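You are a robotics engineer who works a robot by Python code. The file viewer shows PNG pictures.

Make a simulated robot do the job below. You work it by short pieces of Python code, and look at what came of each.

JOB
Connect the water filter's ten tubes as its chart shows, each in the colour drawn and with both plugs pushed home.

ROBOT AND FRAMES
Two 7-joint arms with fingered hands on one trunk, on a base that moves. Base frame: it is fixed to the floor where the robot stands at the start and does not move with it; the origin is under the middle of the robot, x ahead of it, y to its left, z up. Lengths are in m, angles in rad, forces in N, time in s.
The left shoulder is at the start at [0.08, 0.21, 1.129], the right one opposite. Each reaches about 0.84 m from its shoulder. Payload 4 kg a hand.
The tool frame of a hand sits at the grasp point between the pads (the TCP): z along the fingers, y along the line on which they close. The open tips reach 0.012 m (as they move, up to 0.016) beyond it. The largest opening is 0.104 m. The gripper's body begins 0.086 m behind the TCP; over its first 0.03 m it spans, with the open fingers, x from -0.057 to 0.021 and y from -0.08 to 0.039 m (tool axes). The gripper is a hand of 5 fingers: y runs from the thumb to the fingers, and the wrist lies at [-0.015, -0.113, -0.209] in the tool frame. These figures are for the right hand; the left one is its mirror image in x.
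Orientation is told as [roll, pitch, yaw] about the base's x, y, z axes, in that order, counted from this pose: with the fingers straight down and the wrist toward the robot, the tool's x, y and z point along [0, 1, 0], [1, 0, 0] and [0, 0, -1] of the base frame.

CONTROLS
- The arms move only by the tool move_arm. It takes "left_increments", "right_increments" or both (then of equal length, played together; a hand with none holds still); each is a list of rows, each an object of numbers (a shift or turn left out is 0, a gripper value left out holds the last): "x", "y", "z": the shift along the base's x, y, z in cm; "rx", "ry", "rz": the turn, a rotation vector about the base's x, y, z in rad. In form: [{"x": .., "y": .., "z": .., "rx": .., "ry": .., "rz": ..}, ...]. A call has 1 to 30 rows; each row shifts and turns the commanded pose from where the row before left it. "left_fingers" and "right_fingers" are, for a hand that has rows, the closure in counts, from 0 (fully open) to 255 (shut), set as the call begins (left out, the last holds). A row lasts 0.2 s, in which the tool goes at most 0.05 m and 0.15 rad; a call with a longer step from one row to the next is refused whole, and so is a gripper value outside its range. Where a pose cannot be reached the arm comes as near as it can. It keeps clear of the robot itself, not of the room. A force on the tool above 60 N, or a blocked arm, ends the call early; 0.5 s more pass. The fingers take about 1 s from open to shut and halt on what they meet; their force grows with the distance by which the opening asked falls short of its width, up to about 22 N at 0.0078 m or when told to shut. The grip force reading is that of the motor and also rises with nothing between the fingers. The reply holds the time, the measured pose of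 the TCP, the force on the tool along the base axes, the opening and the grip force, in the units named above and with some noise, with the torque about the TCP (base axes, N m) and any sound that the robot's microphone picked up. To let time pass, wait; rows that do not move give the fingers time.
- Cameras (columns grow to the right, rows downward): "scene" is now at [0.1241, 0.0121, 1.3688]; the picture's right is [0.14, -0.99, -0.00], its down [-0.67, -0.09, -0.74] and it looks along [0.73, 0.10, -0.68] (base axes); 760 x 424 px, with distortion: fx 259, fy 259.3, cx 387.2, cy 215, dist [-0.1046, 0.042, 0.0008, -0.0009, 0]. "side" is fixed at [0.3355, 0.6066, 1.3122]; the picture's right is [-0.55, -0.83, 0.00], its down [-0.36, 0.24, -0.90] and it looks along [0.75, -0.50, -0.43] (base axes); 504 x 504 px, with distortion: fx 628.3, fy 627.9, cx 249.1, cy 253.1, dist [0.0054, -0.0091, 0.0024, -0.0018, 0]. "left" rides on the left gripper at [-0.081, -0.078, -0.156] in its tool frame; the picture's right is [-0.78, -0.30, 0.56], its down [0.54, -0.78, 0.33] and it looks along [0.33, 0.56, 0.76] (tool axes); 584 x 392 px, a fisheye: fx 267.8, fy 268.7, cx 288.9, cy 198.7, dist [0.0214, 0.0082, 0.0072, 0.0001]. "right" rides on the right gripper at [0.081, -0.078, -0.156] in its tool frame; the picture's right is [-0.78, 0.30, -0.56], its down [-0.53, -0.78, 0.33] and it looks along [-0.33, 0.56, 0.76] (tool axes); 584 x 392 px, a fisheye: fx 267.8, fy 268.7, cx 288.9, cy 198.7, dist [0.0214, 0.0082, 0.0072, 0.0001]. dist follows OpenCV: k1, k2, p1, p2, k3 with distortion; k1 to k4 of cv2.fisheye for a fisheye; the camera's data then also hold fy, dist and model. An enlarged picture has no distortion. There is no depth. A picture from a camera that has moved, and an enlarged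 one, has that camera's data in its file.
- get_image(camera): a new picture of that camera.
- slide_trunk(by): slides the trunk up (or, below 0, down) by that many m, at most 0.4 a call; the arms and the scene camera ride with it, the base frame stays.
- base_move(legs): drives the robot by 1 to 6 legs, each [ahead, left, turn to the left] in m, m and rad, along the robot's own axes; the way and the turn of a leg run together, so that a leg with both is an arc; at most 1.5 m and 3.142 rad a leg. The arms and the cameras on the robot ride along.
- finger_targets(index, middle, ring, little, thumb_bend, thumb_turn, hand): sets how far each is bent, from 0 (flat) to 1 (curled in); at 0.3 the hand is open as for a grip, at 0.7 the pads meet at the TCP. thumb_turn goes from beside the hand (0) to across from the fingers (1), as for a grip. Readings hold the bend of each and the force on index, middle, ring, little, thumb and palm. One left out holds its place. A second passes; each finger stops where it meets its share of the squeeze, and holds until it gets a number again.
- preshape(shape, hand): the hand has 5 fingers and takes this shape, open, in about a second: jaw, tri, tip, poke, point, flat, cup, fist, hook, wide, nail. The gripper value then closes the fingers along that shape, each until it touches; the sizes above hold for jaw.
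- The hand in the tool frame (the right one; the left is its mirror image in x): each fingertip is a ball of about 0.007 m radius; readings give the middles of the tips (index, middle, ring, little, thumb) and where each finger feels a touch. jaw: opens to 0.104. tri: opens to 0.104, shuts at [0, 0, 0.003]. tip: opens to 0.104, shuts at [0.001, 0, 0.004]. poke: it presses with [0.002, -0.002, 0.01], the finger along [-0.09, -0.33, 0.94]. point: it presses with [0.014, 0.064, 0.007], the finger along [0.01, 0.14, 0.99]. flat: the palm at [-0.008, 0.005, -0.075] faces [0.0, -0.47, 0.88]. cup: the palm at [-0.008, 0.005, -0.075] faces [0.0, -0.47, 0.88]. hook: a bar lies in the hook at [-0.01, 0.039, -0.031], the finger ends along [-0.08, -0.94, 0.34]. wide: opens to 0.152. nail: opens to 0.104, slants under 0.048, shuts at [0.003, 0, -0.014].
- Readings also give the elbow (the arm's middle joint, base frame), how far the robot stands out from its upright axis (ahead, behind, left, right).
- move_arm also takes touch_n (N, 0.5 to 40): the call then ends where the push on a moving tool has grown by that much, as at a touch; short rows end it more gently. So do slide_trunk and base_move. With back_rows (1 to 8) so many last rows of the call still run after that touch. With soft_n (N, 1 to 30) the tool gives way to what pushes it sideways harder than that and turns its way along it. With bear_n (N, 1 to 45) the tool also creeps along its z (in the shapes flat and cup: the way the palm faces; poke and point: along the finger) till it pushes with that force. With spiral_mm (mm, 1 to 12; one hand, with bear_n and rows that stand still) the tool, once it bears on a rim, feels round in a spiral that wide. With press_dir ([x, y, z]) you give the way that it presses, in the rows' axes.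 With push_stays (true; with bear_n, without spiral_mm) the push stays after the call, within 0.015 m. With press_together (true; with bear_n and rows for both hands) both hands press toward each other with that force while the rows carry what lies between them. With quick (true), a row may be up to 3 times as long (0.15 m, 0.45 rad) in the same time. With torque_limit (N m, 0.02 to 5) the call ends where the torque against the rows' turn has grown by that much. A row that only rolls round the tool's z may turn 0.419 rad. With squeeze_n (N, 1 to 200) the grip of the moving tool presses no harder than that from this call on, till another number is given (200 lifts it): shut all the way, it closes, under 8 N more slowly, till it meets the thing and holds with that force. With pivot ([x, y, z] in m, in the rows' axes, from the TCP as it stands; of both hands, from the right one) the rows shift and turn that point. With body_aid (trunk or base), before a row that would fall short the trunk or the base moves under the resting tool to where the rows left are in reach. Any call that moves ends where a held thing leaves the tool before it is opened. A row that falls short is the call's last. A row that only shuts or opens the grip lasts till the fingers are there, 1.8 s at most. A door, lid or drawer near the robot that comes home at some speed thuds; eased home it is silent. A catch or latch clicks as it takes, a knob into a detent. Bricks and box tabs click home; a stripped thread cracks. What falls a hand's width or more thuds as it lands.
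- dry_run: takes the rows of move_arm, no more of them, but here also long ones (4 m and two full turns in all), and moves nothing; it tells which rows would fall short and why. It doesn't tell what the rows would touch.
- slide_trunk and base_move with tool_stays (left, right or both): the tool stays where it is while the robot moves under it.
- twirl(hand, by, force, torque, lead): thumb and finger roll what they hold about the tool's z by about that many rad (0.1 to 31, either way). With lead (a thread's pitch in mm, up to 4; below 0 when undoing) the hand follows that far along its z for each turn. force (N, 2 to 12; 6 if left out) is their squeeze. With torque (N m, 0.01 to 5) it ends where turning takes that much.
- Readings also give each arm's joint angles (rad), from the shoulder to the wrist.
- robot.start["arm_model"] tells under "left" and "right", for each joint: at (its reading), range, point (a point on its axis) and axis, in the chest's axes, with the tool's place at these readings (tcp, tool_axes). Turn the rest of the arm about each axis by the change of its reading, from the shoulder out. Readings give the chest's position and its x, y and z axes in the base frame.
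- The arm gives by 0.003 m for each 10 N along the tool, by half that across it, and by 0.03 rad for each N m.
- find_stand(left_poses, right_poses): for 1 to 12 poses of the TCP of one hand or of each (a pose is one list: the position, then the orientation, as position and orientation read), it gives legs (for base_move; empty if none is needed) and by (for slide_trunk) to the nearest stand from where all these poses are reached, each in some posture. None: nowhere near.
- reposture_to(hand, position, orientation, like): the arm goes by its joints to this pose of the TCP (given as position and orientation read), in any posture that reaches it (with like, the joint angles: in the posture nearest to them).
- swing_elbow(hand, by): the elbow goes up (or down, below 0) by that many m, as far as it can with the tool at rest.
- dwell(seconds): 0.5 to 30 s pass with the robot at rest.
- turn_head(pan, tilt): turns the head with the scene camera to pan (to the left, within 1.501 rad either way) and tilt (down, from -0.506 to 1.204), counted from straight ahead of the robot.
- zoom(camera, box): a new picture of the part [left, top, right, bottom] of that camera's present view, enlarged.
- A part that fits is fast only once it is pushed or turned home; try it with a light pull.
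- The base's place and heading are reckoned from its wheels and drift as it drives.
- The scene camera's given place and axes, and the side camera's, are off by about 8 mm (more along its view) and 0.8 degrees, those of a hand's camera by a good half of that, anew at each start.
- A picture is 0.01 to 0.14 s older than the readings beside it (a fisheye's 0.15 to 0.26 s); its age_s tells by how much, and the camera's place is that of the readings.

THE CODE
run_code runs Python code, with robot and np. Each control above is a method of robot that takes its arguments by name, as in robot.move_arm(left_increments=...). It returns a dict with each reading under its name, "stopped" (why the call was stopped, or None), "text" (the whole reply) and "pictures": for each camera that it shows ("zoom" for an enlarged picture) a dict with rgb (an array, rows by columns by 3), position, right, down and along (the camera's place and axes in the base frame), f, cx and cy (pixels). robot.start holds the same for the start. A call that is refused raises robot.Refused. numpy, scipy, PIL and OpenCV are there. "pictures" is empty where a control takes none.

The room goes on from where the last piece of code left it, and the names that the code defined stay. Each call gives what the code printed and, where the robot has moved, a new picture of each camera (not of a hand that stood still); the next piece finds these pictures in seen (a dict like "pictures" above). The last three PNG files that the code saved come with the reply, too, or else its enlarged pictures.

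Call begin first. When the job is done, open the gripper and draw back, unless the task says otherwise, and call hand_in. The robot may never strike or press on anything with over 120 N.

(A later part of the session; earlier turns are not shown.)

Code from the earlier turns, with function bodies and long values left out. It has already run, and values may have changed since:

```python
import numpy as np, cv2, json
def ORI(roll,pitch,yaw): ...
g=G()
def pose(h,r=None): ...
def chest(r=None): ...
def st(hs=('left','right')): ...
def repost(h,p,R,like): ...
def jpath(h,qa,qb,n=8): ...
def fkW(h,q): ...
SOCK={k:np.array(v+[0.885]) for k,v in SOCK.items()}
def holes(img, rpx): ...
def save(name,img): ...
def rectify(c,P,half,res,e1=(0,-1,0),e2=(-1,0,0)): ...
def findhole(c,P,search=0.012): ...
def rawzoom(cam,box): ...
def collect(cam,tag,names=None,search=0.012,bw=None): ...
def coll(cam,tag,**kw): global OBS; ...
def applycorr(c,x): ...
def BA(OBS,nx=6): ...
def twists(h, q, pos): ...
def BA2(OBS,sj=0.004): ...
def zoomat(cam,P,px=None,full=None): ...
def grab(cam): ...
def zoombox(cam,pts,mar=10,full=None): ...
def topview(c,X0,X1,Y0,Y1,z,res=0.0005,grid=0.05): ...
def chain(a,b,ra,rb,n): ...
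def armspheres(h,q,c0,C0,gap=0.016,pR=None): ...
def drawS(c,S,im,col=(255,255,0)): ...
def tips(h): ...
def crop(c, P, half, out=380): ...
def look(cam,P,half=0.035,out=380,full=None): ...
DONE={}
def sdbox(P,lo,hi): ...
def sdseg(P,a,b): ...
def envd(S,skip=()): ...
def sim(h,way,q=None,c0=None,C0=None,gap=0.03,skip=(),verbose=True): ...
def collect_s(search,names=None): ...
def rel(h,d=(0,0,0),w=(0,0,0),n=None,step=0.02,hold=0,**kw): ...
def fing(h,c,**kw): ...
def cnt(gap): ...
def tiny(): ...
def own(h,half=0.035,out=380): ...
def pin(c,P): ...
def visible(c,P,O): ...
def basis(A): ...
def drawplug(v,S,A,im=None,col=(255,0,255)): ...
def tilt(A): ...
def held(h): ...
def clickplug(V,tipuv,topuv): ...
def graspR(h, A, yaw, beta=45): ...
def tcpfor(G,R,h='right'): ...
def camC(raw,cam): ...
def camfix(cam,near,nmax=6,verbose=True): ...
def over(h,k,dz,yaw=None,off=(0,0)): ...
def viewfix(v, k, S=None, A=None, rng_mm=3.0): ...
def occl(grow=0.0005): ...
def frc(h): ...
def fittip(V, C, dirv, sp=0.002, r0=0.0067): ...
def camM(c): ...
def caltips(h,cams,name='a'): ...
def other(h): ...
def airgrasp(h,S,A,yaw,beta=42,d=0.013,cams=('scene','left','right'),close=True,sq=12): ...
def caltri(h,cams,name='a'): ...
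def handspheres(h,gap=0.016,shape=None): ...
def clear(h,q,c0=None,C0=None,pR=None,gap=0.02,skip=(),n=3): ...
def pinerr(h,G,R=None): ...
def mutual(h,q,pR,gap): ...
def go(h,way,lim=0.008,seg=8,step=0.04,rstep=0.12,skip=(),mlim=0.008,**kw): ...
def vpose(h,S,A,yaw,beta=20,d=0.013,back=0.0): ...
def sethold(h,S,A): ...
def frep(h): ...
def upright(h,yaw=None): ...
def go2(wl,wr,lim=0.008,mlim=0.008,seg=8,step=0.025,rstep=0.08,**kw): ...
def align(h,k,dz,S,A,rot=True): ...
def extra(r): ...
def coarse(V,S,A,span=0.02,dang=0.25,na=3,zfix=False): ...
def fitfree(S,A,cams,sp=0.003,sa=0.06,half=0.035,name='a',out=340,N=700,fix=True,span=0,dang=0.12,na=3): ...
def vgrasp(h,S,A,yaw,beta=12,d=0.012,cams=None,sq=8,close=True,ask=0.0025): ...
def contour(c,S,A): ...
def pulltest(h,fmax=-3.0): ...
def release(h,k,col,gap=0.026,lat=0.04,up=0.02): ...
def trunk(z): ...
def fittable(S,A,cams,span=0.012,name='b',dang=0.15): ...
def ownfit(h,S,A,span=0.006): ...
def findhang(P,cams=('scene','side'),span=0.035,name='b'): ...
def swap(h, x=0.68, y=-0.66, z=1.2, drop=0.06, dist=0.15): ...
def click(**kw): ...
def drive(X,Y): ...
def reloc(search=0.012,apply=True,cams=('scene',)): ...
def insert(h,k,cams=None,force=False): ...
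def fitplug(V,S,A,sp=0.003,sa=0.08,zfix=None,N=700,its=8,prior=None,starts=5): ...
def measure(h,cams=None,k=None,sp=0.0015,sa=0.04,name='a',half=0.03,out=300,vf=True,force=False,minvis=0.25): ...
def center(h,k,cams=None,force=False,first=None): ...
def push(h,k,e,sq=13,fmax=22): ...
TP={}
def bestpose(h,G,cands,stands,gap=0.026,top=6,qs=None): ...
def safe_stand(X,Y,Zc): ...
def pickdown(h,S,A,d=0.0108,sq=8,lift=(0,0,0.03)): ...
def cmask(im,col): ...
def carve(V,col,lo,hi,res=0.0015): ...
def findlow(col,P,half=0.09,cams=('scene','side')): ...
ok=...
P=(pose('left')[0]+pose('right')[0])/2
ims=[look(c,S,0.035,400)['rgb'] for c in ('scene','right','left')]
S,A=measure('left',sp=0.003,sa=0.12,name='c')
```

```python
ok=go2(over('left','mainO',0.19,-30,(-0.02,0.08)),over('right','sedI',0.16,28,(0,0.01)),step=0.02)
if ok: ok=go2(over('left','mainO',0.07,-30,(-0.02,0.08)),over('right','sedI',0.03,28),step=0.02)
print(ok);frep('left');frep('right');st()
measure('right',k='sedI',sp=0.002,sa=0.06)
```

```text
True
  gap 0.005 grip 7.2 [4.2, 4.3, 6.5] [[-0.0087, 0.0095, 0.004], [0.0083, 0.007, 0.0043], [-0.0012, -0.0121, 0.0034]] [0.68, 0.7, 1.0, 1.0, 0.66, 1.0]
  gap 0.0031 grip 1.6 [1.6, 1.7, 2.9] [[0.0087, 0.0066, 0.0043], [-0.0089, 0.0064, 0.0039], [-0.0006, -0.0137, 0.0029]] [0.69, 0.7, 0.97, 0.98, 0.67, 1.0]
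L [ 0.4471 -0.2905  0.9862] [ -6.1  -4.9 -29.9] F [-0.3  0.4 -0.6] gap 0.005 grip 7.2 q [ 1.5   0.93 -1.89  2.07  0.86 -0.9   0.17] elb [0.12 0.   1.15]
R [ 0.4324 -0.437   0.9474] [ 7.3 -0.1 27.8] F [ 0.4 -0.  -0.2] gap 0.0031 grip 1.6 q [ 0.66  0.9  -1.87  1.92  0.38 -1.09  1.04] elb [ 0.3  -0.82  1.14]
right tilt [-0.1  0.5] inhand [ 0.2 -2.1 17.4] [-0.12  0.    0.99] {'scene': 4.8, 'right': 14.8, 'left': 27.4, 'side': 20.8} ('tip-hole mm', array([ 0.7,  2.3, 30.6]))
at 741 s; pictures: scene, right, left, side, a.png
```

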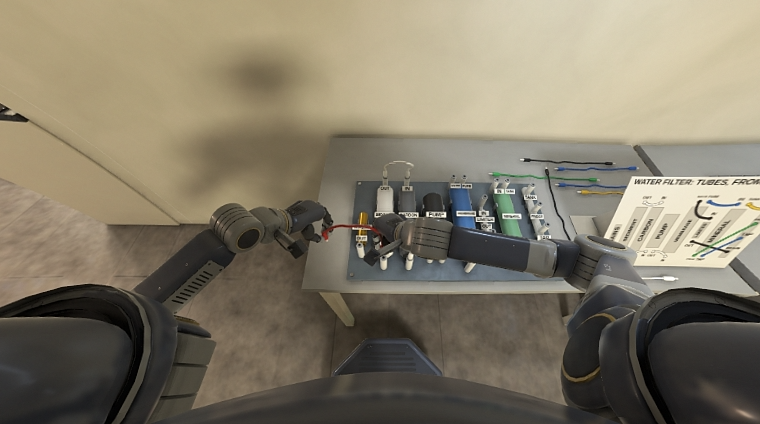

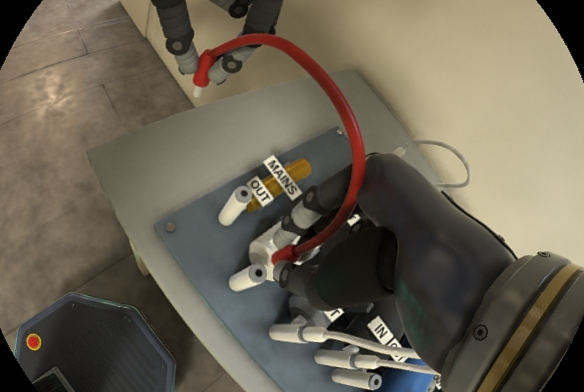

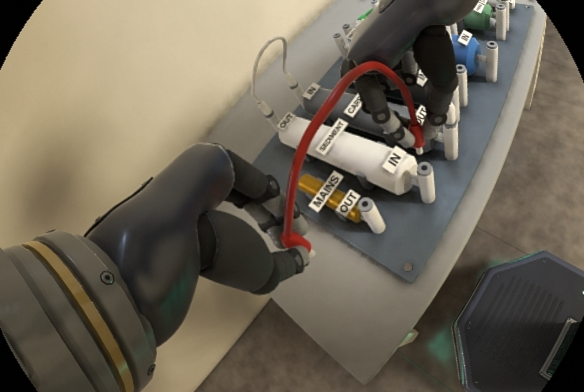

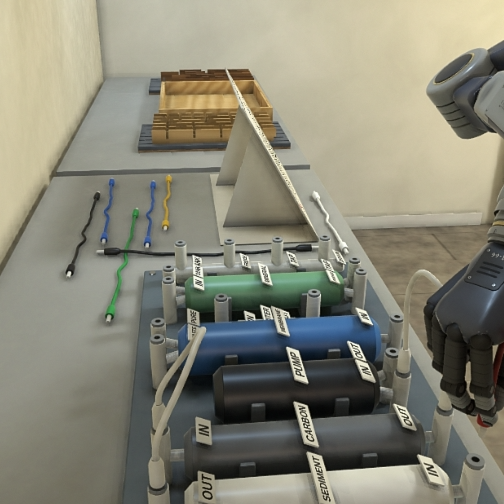

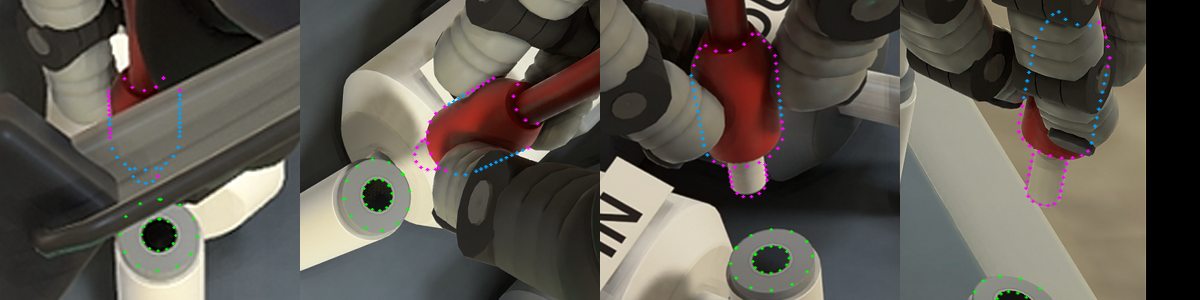

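```python
cams=['right','left','side']
go('right',over('right','sedI',0.009),step=0.01,lim=0.002)
e=center('right','sedI',cams)
print(e)
if e is not None:
    h='right'
    rel(h,[-e[0],-e[1],0],n=1);z0=pose(h)[0][2]-e[2]
    r=rel(h,[0,0,-e[2]-0.003],n=4,hold=3,touch_n=3.0);print(r['stopped'],frc(h),(z0-pose(h)[0][2])*1000)
    if not r['stopped'] and frc(h)[2]<2.5:
        for i in range(3):
            r=rel(h,[0,0,-0.002],n=1,hold=2);print(frc(h).round(1),((z0-pose(h)[0][2])*1000).round(1),r['right_finger forces'])
            if frc(h)[2]>2.5: break
    g.z0=z0
    frep(h);measure('right',cams,'sedI',name='b')
```

```text
right tilt [-0.8  0.7] inhand [ 0.4 -1.8 18.7] [-0.1  -0.    0.99] {'right': 25.0, 'left': 32.1, 'side': 23.6} ('tip-hole mm', array([0.6, 1.1, 9.3]))  ri[-0.4  0.2] le[0.1 0.1] si[ 0. -0.]
right tilt [-0.8  0.3] inhand [ 0.2 -1.5 17. ] [-0.09 -0.01  1.  ] {'right': 24.3, 'left': 32.6, 'side': 12.5} ('tip-hole mm', array([-0.3, -0.1,  3.8]))  ri[0.2 0.3] le[0.2 0.4] si[0. 0.]
[-0.0003 -0.0001  0.0038]
None [-0.0169  0.103   0.97  ] 1.4762932785895577
[ 0.2 -0.   2. ] 4.5 [2.6, 3.1, 0.0, 0.0, 4.0, 0.0]
[ 0.2 -0.2  2.8] 6.4 [2.3, 2.5, 0.0, 0.1, 3.7, 0.0]
  gap 0.0045 grip 4.4 [2.3, 2.5, 3.7] [[0.0092, 0.0066, 0.0046], [-0.009, 0.0061, 0.0044], [-0.0011, -0.0128, 0.0031]] [0.7, 0.7, 0.97, 0.98, 0.66, 1.0]
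right tilt [1.7 1.8] inhand [ 1.8 -1.1 15.3] [-0.09  0.04  1.  ] {'right': 20.6, 'left': 21.0, 'side': 20.9} ('tip-hole mm', array([ 0.2, -0.3, -4.5]))  ri[-0.3  0.4] le[0.1 0.4] si[0.2 0.1]
at 747 s; pictures: scene, right, side, a.png, b.png
```

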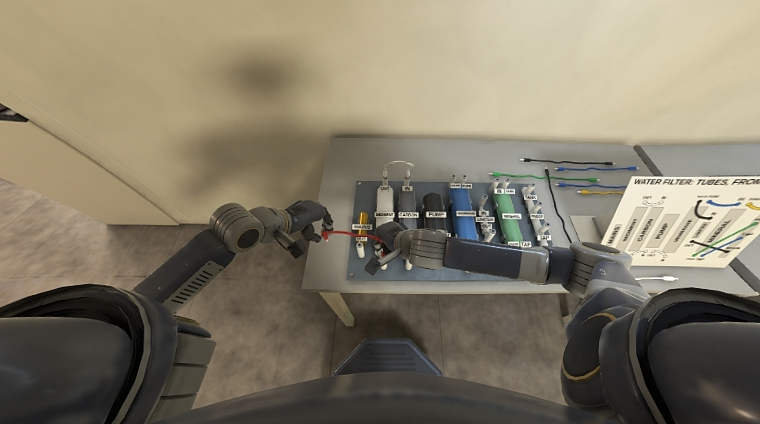

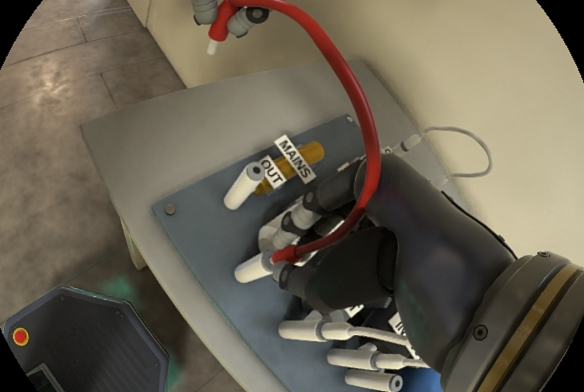

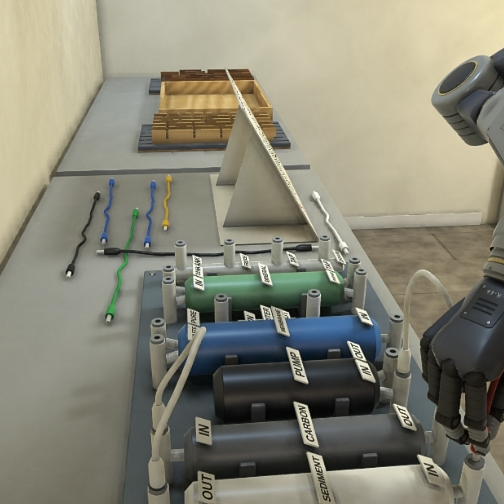

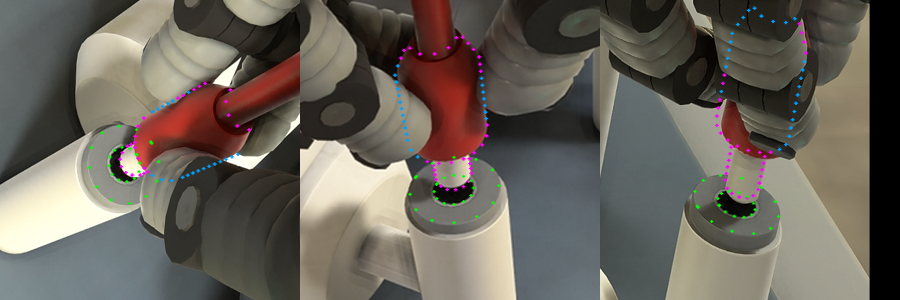

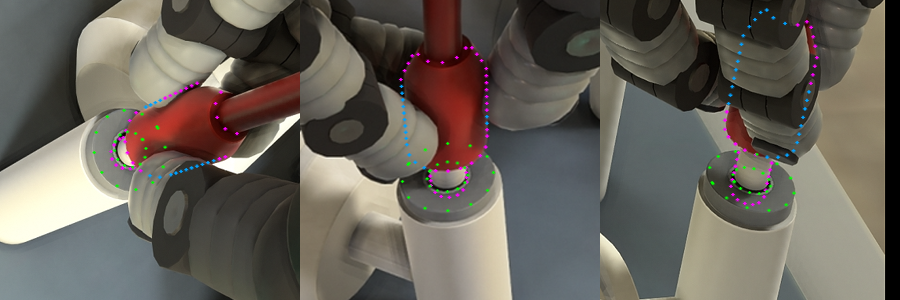

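```python
h='right'
r=fing(h,255,squeeze_n=9);frep(h);print(frc(h))
S,A=measure('right',cams,'sedI',name='a')
def pushon(h,z0,sq=None,fmax=22,n=12):
    log=[];kw={} if sq is None else dict(squeeze_n=sq)
    for i in range(n):
        r=rel(h,[0,0,-0.003],n=1,hold=2,**kw);F=frc(h);dep=(z0-pose(h)[0][2])*1000;ff=r[h+'_finger forces']
        log.append('%.1f:%.1f'%(dep,F[2]))
        if any('snap' in x for x in extra(r)): print('  push',' '.join(log),'SNAP',F.round(1));frep(h);return True
        if extra(r): print(extra(r))
        if r['stopped'] or F[2]>fmax or dep>23 or np.linalg.norm(F[:2])>6 or ff[4]<3: break
    print('  push',' '.join(log),'NO SNAP',F.round(1));frep(h);return False
if g.r['right_finger forces'][4]>4: 
    ok=pushon(h,g.z0)
    measure('right',cams,'sedI',name='b')
```

```text
gap 0.0019 grip 8.7 [6.2, 8.9, 9.1] [[0.0092, 0.0066, 0.0046], [-0.0082, 0.0062, 0.0039], [0.0, -0.0127, 0.0029]] [0.7, 0.7, 1.0, 1.0, 0.67, 1.0]
[ 0.5055 -0.4654  2.35  ]
right tilt [1.3 0. ] inhand [ 3.4 -1.6 14.4] [-0.11  0.02  0.99] {'right': 20.1, 'left': 25.1, 'side': 17.9} ('tip-hole mm', array([ 0.5, -0.4, -3. ]))  ri[-0.4  0.7] le[0.2 0.2] si[0.3 0.1]
  push 7.2:3.1 10.0:5.6 12.6:8.2 12.7:11.9 16.3:12.3 21.2:9.5 SNAP [ 0.8 -1.1  9.5]
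  gap 0.0033 grip 8.8 [5.3, 8.0, 9.5] [[0.0092, 0.0066, 0.0046], [-0.0105, 0.0051, 0.0032], [-0.0003, -0.0124, 0.0032]] [0.69, 0.71, 1.0, 1.0, 0.67, 1.0]
right tilt [0.8 0.1] inhand [-0.2 -0.8 13. ] [-0.11  0.01  0.99] {'right': 15.9, 'left': 14.5, 'side': 9.2} ('tip-hole mm', array([  1.4,  -0.8, -17.2]))  riNone leNone siNone
at 752 s; pictures: scene, right, side, a.png, b.png
```

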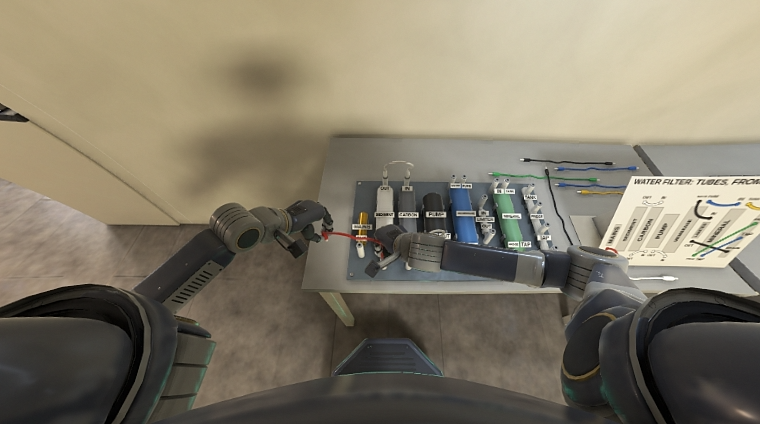

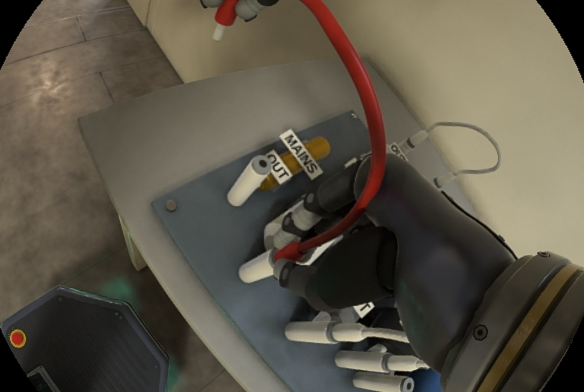

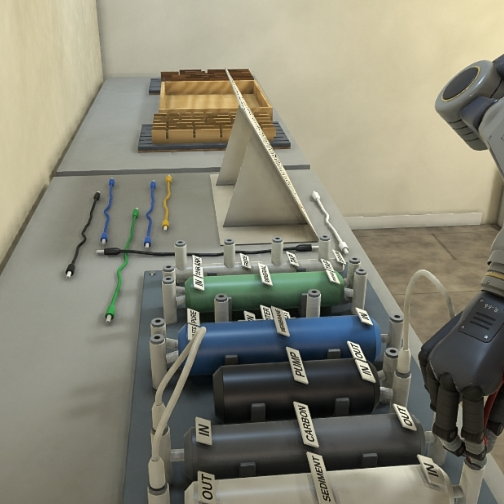

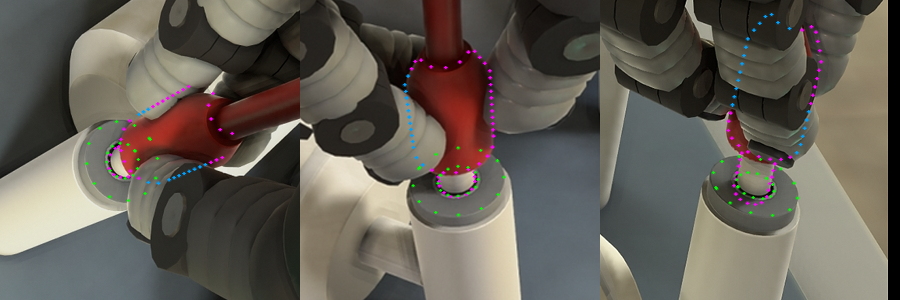

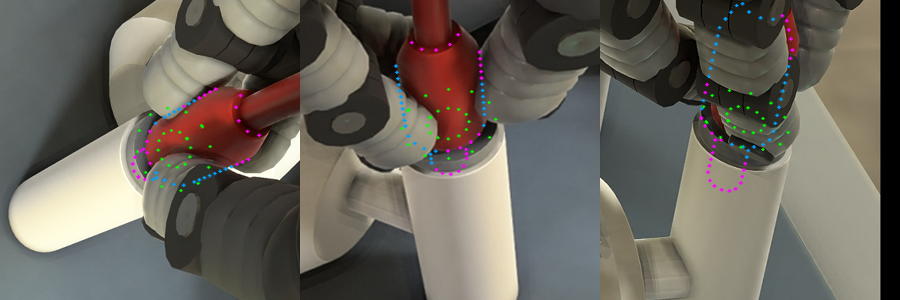

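```python
ok=release('right','sedI','red',lat=0.02,up=0.03);print(ok);st()
```

```text
  pull: F [ 1.9  0.8 -4.5] z 0.8987 z0 0.8987
  open [0.0, 0.1, 0.1, 0.1, 0.0, 0.0] [ 0.2 -0.4 -0.5]
True
L [ 0.4466 -0.2901  0.9859] [ -6.1  -4.7 -29.9] F [-0.5 -0.7 -0.2] gap 0.005 grip 7.1 q [ 1.5   0.93 -1.89  2.08  0.86 -0.9   0.17] elb [0.12 0.   1.15]
R [ 0.4407 -0.4586  0.9404] [ 5.7 -0.2 28.4] F [-0.6 -0.4 -0.1] gap 0.0274 grip 0.0 q [ 0.72  0.93 -1.92  1.91  0.38 -1.04  1.01] elb [ 0.3  -0.84  1.15]
at 759 s; pictures: scene, right, side
```

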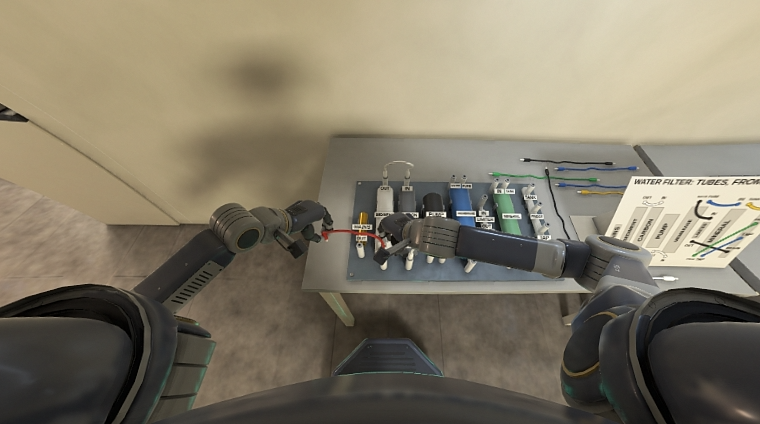

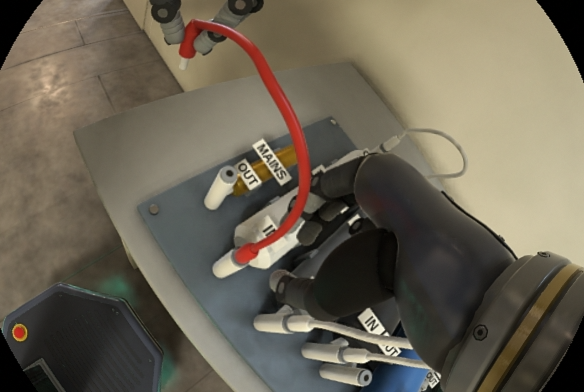

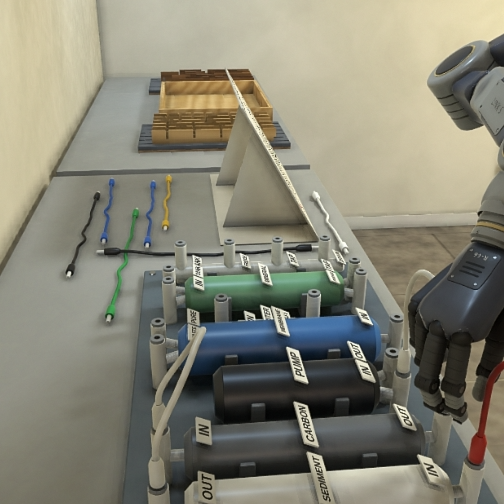

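```python
ok=go('right',[([0.45,-0.475,1.05],None),([0.51,-0.52,1.05],ORI(10,-5,30))],step=0.02)
if ok: ok=go('left',over('left','mainO',0.03,-30),step=0.015)
print(ok);frep('left')
measure('left',k='mainO',sp=0.002,sa=0.06)
```

```text
True
  gap 0.0049 grip 7.2 [4.1, 4.1, 6.4] [[-0.0087, 0.0095, 0.004], [0.0083, 0.007, 0.0043], [-0.0012, -0.0121, 0.0034]] [0.68, 0.7, 1.0, 1.0, 0.66, 1.0]
left tilt [-1.6 -1.4] inhand [ 0.6 -2.2 17.5] [ 0.08 -0.08  0.99] {'scene': 19.0, 'left': 20.7, 'right': 17.3, 'side': 13.6} ('tip-hole mm', array([ 1.6, -0.8, 29.2]))
at 764 s; pictures: scene, right, left, side, a.png
```

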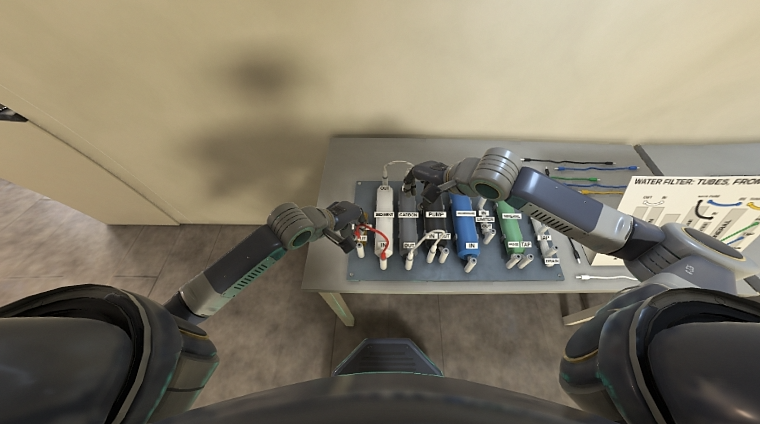

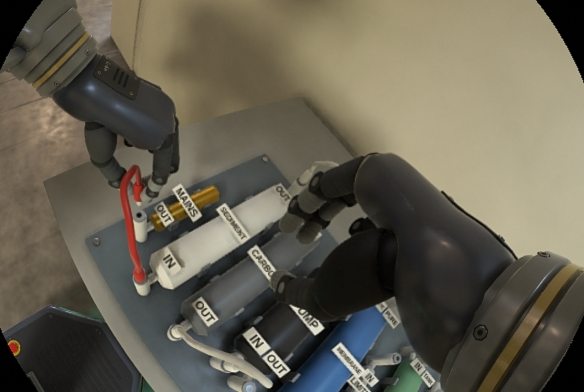

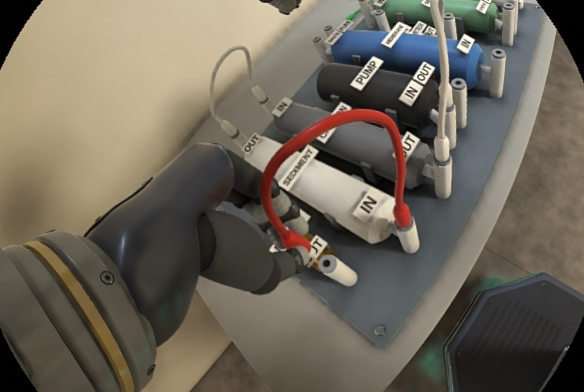

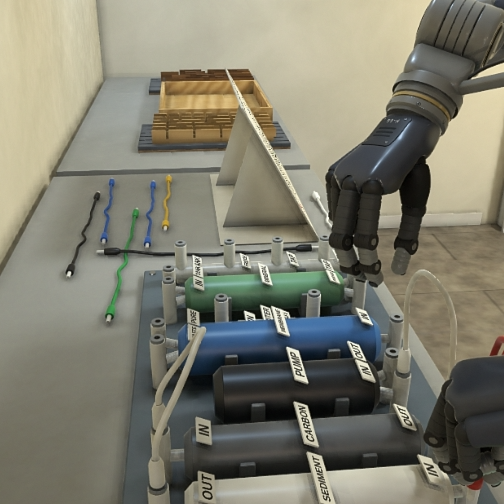

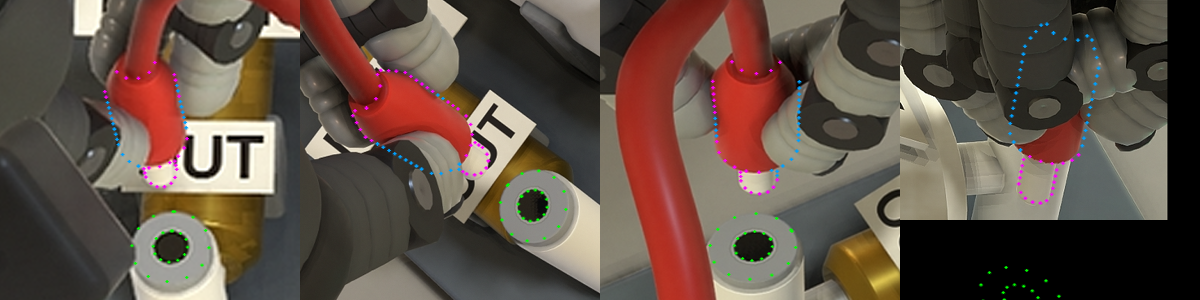

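```python
ok=insert('left','mainO',['scene','left','right'])
if ok: print(release('left','mainO','red'))
```

```text
left tilt [0.2 0.8] inhand [-0.9 -2.  17.6] [ 0.09 -0.09  0.99] {'scene': 12.6, 'left': 31.9, 'right': 16.7} ('tip-hole mm', array([-1.4,  0.5,  8.5]))  sc[0.3 0.6] le[0.9 0.2] ri[0.2 0.3]
left tilt [-1.1  0.3] inhand [-0.6 -3.5 16.6] [ 0.08 -0.11  0.99] {'scene': 14.2, 'left': 30.8, 'right': 16.0} ('tip-hole mm', array([0.1, 1.5, 4.9]))  sc[0.2 0.7] le[1.2 0.6] ri[0.4 0.2]
left tilt [ 0.1 -0.7] inhand [ 1.6 -3.1 17.5] [ 0.07 -0.1   0.99] {'scene': 20.2, 'left': 32.4, 'right': 17.4} ('tip-hole mm', array([ 0.9, -0.7,  1. ]))  sc[0.4 0.6] le[0.4 0.3] riNone
  push 4.7:2.2 7.5:3.3 9.6:3.8 11.5:6.9 12.5:10.5 15.6:11.4 18.0:10.9 21.0:10.4 22.7:12.4 NO SNAP [ 1.3  1.5 12.4]
  gap 0.0052 grip 8.1 [5.1, 7.8, 8.9] [[-0.009, 0.0093, 0.0043], [0.0086, 0.0056, 0.0028], [-0.001, -0.0106, 0.0022]] [0.69, 0.7, 1.0, 1.0, 0.66, 1.0]
at 776 s; pictures: scene, left, side, a.png
```

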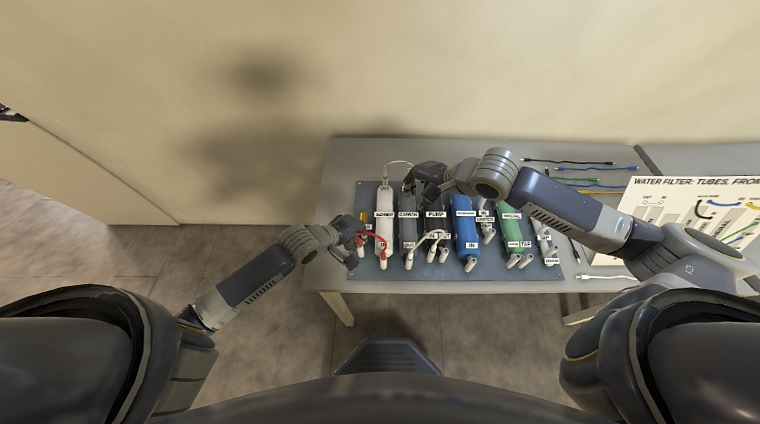

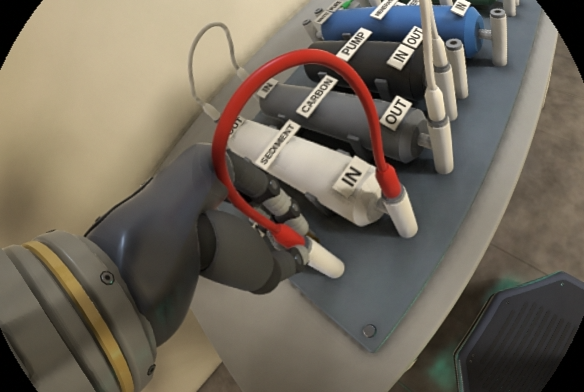

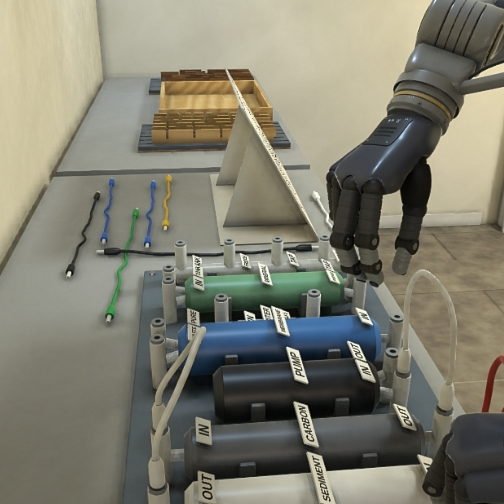

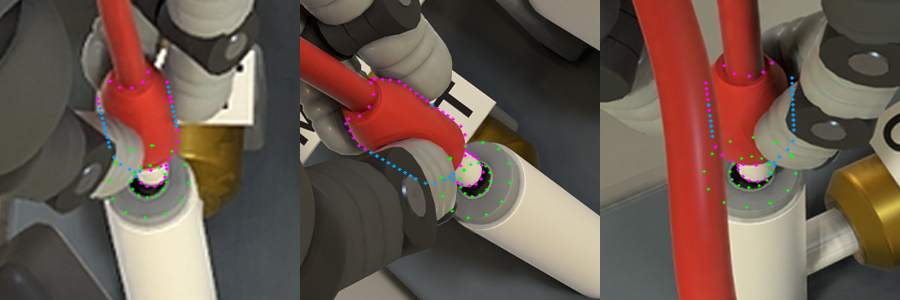

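```python
P=SOCK['mainO']+[0,0,0.012]
save('b',np.hstack([look(c,P,0.03,400)['rgb'] for c in ('scene','left','right')]))
print(pose('left')[0],frc('left'))
```

```text
[ 0.4694 -0.3669  0.8939] [ 1.2575  1.5268 12.45  ]
at 776 s; pictures: b.png
```

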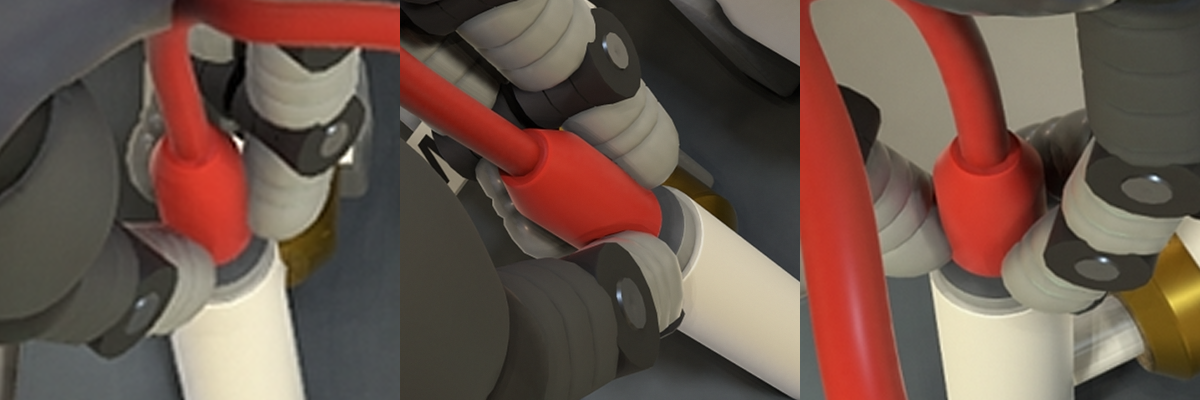

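```python
h='left'
rel(h,[0,0,0.003],n=1,hold=1);print(frc(h))
fing(h,cnt(0.022));frep(h)
rel(h,[0,0,0.9055-pose(h)[0][2]],n=2,hold=2);print(pose(h)[0])
S,A=fitfree(SOCK['mainO']+[0,0,0.003],np.array([0,0,-1.]),['scene','left','right'],0.0008,0.02,name='a',span=0.003,dang=0.03);print((S-SOCK['mainO'])*1000)
e=pinerr(h,S-A*0.014);print(e)
```

```text
[0.5391 0.2633 8.5   ]
  gap 0.0224 grip 0.1 [0.0, 0.0, 0.0] [[-0.0094, 0.0182, 0.0045], [0.0088, 0.0177, 0.0041], [0.0003, -0.0195, 0.0028]] [0.61, 0.62, 0.95, 0.98, 0.61, 1.0]
[ 0.4694 -0.3647  0.9005]
right no holes
free [ 0.4663 -0.3684  0.8881] moved [-0.9 -0.   1.6] axis [ 0.013 -0.011 -1.   ] [23.0, 26.3, 18.0] t 780.3
[-0.8868 -0.0322  4.5948]
  G-pinch in tool mm [-1.3  1.3 -3.3]
[ 0.0003 -0.0013  0.0036]
at 780 s; pictures: scene, left, side, a.png
```

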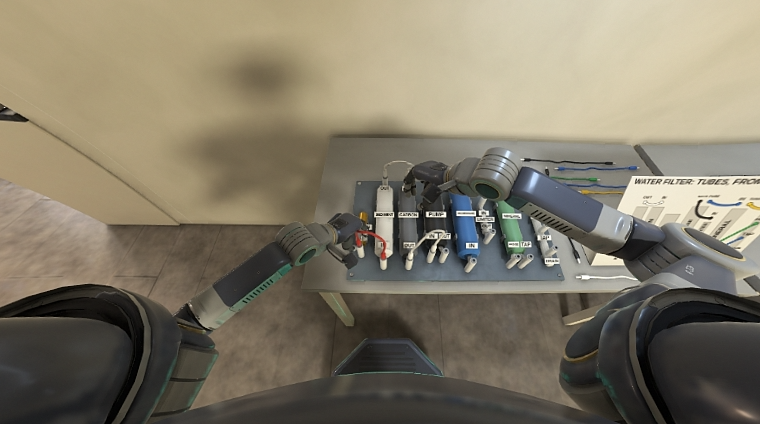

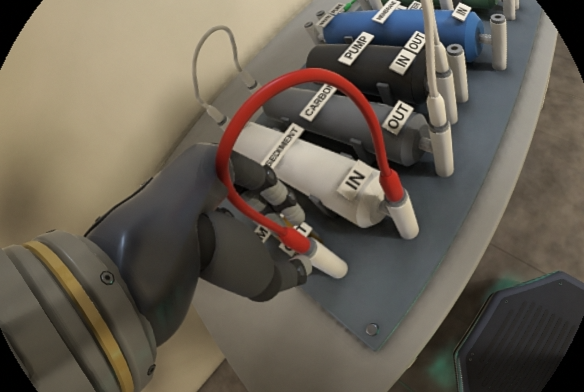

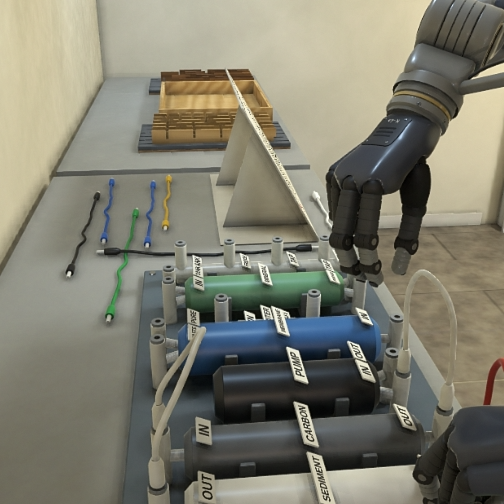

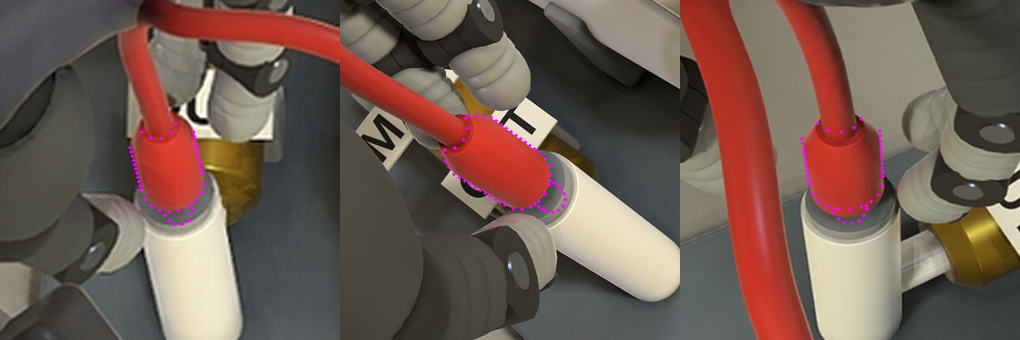

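```python
rel(h,e+[0,0,0.002],n=2,hold=2);e=pinerr(h,S-A*0.016)
if np.linalg.norm(e)>0.001: rel(h,e,n=1,hold=2)
fing(h,255,squeeze_n=11);frep(h);print(frc(h))
z0=pose(h)[0][2]+0.012
ok=pushon(h,z0)
save('b',np.hstack([look(c,P,0.03,400)['rgb'] for c in ('scene','left','right')]))
```

```text
G-pinch in tool mm [-1.5  1.4 -5.3]
  gap 0.0056 grip 8.8 [2.5, 3.9, 6.2] [[-0.008, 0.0058, 0.0022], [0.0089, 0.0082, 0.0043], [0.0001, -0.0121, 0.0026]] [0.71, 0.69, 0.98, 0.99, 0.67, 1.0]
[-0.0389  0.1479  0.48  ]
  push 11.6:4.7 11.0:9.7 12.4:14.3 18.0:13.6 SNAP [-1.8  1.6 13.6]
  gap 0.005 grip 10.7 [6.0, 8.9, 12.8] [[-0.0082, 0.0067, 0.0034], [0.0081, 0.0072, 0.0025], [0.0003, -0.0106, 0.0032]] [0.7, 0.7, 1.0, 1.0, 0.67, 1.0]
at 787 s; pictures: scene, left, side, b.png
```

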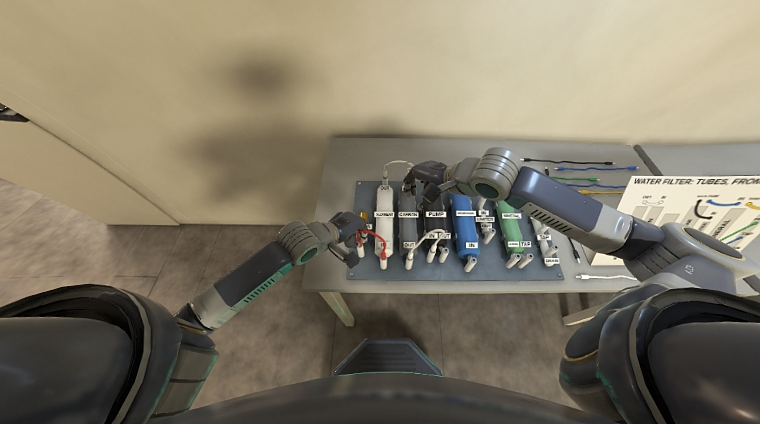

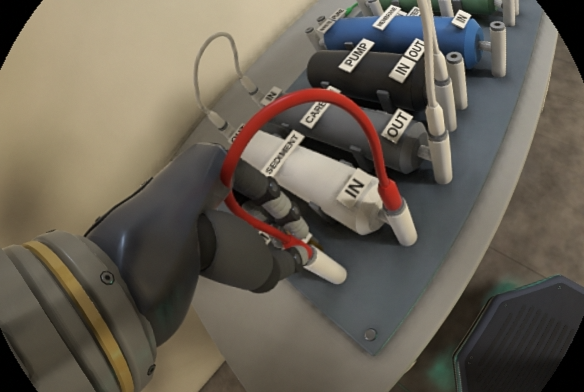

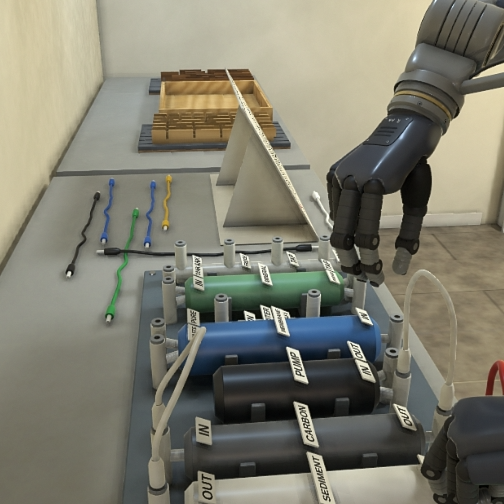

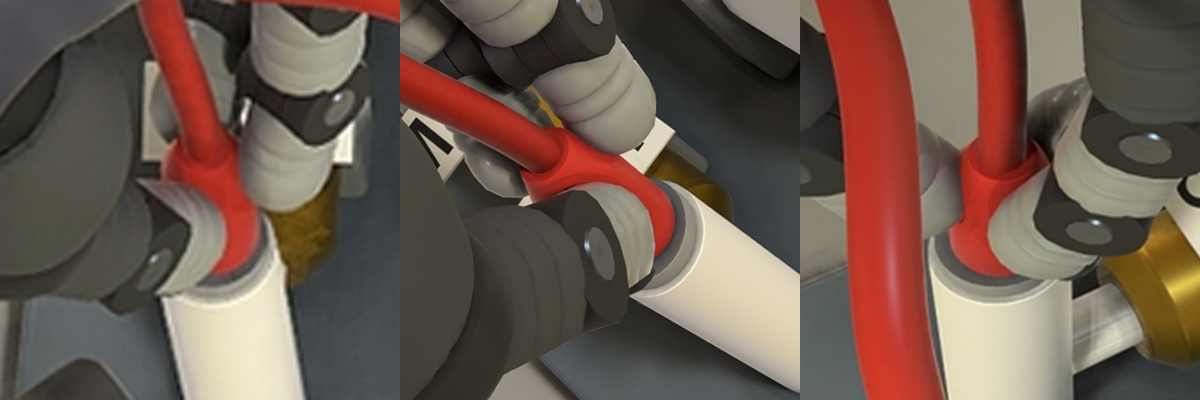

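```python
print(release('left','mainO','red'))
def push(h,k,e,sq=10.5,fmax=22):
    rel(h,[-e[0],-e[1],0],n=1);z0=pose(h)[0][2]-e[2];g.z0=z0
    r=rel(h,[0,0,-e[2]-0.003],n=4,hold=3,touch_n=3.5)
    if r['stopped'] or frc(h)[2]>3: print('rim?',frc(h),pose(h)[0][2]-z0);return False
    for i in range(4):
        r=rel(h,[0,0,-0.0025],n=1,hold=2);F=frc(h);dep=(z0-pose(h)[0][2])*1000
        if dep>6.5: break
        if F[2]>5 or np.linalg.norm(F[:2])>4: print('early force',F,dep);return False
    print('  in',round(dep,1),F.round(1));fing(h,255,squeeze_n=sq);frep(h)
    return pushon(h,z0,fmax=fmax)
go('left',[(pose('left')[0]+[-0.0,0.03,0.03],None),([0.50,-0.27,1.15],ORI(-10,0,-20))],step=0.03)
go('right',([0.52,-0.58,1.15],ORI(10,0,20)))
v=look('scene',np.array([0.57,-0.65,0.87]),0.36,760);save('a',v['rgb']);print(DONE);st()
```

```text
pull: F [-1.1  0.6 -4. ] z 0.9151 z0 0.9092
  open [0.2, 0.0, 0.0, 0.1, 0.0, 0.1] [-0.5  0.2  0.5]
True
{'carI': 'white', 'sedO': 'white', 'pumI': 'white', 'carO': 'white', 'sedI': 'red', 'mainO': 'red'}
L [ 0.4981 -0.2717  1.1501] [-10.1   0.2 -20.2] F [ 0.1 -0.2 -0.2] gap 0.0267 grip 0.0 q [ 1.13  1.29 -1.23  2.    1.31 -1.34  0.48] elb [0.23 0.02 1.23]
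R [ 0.5199 -0.5793  1.1508] [10.3 -0.1 20.2] F [ 0.5  0.3 -0.8] gap 0.0274 grip 0.1 q [ 0.96  1.43 -1.33  1.95  1.27 -1.22  0.69] elb [ 0.28 -0.92  1.27]
at 801 s; pictures: scene, right, left, side, a.png
```

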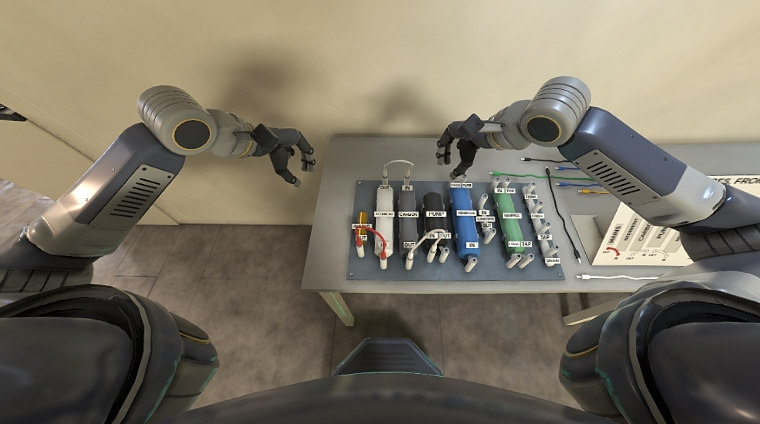

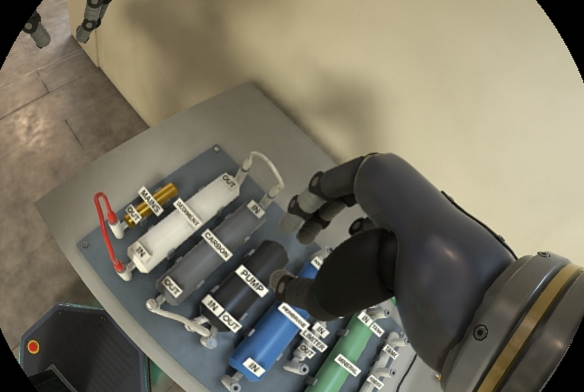

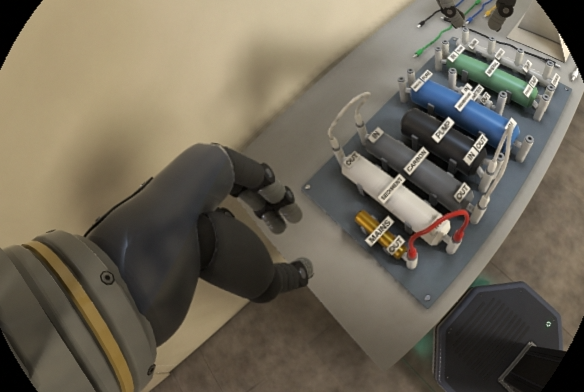

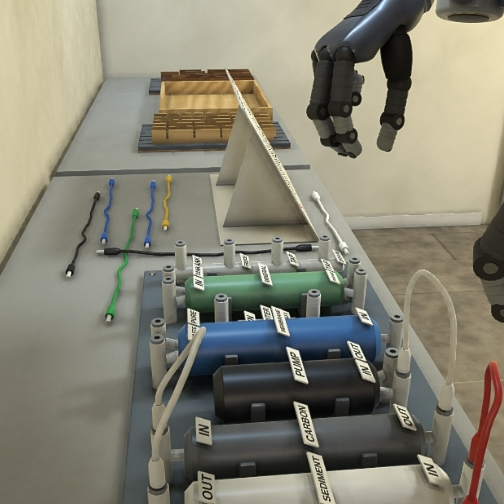

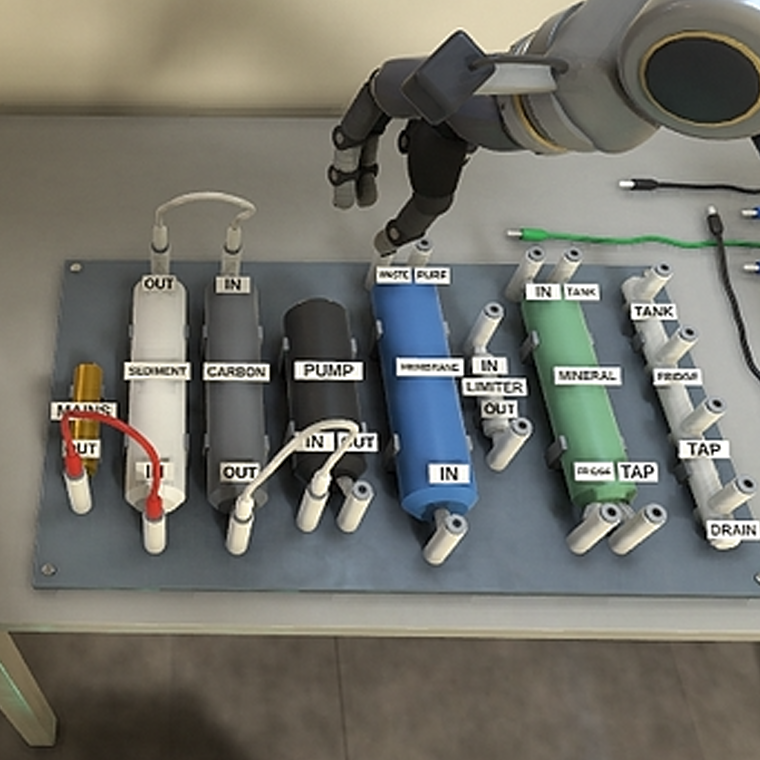

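```python
print(chest(),TP.keys())
```

```text
(array([ 0.0482, -0.4546,  1.3202]), array([[ 1.    , -0.0024,  0.0022],
       [ 0.0024,  1.    ,  0.0001],
       [-0.0022, -0.0001,  1.    ]])) dict_keys(['red', 'yel', 'b2', 'b1', 'k1', 'grn'])
at 801 s; pictures: none, as the robot has not moved
```

```python
print(go2(([0.46,-0.30,1.20],ORI(-10,0,-15)),([0.40,-0.72,1.22],ORI(10,0,15)),step=0.04))
if safe_stand(-0.02,-1.02,chest()[0][2]):
    drive(-0.02,-1.02);reloc(0.016)
st()
```

```text
True
robot [-0.027  -1.0154  0.    ] -0.03
reloc n 13 shift mm [ 3.3 -2.8] deg -0.23 res 0.29
L [ 0.3909 -0.8658  1.1995] [ -9.9  -0.1 -15.7] F [-0.3 -0.5 -0.2] gap 0.0267 grip 0.1 q [ 1.08  1.43 -1.1   2.15  1.36 -1.46  0.8 ] elb [ 0.18 -0.54  1.27]
R [ 0.3267 -1.2851  1.2203] [ 9.9  0.1 14.4] F [-0.7  0.   0.1] gap 0.0274 grip 0.1 q [ 1.6   1.43 -0.98  2.17  1.73 -1.47  0.38] elb [ 0.02 -1.52  1.27]
at 807 s; pictures: scene, right, left, side, 2057_zoom.png, 2058_zoom.png
```

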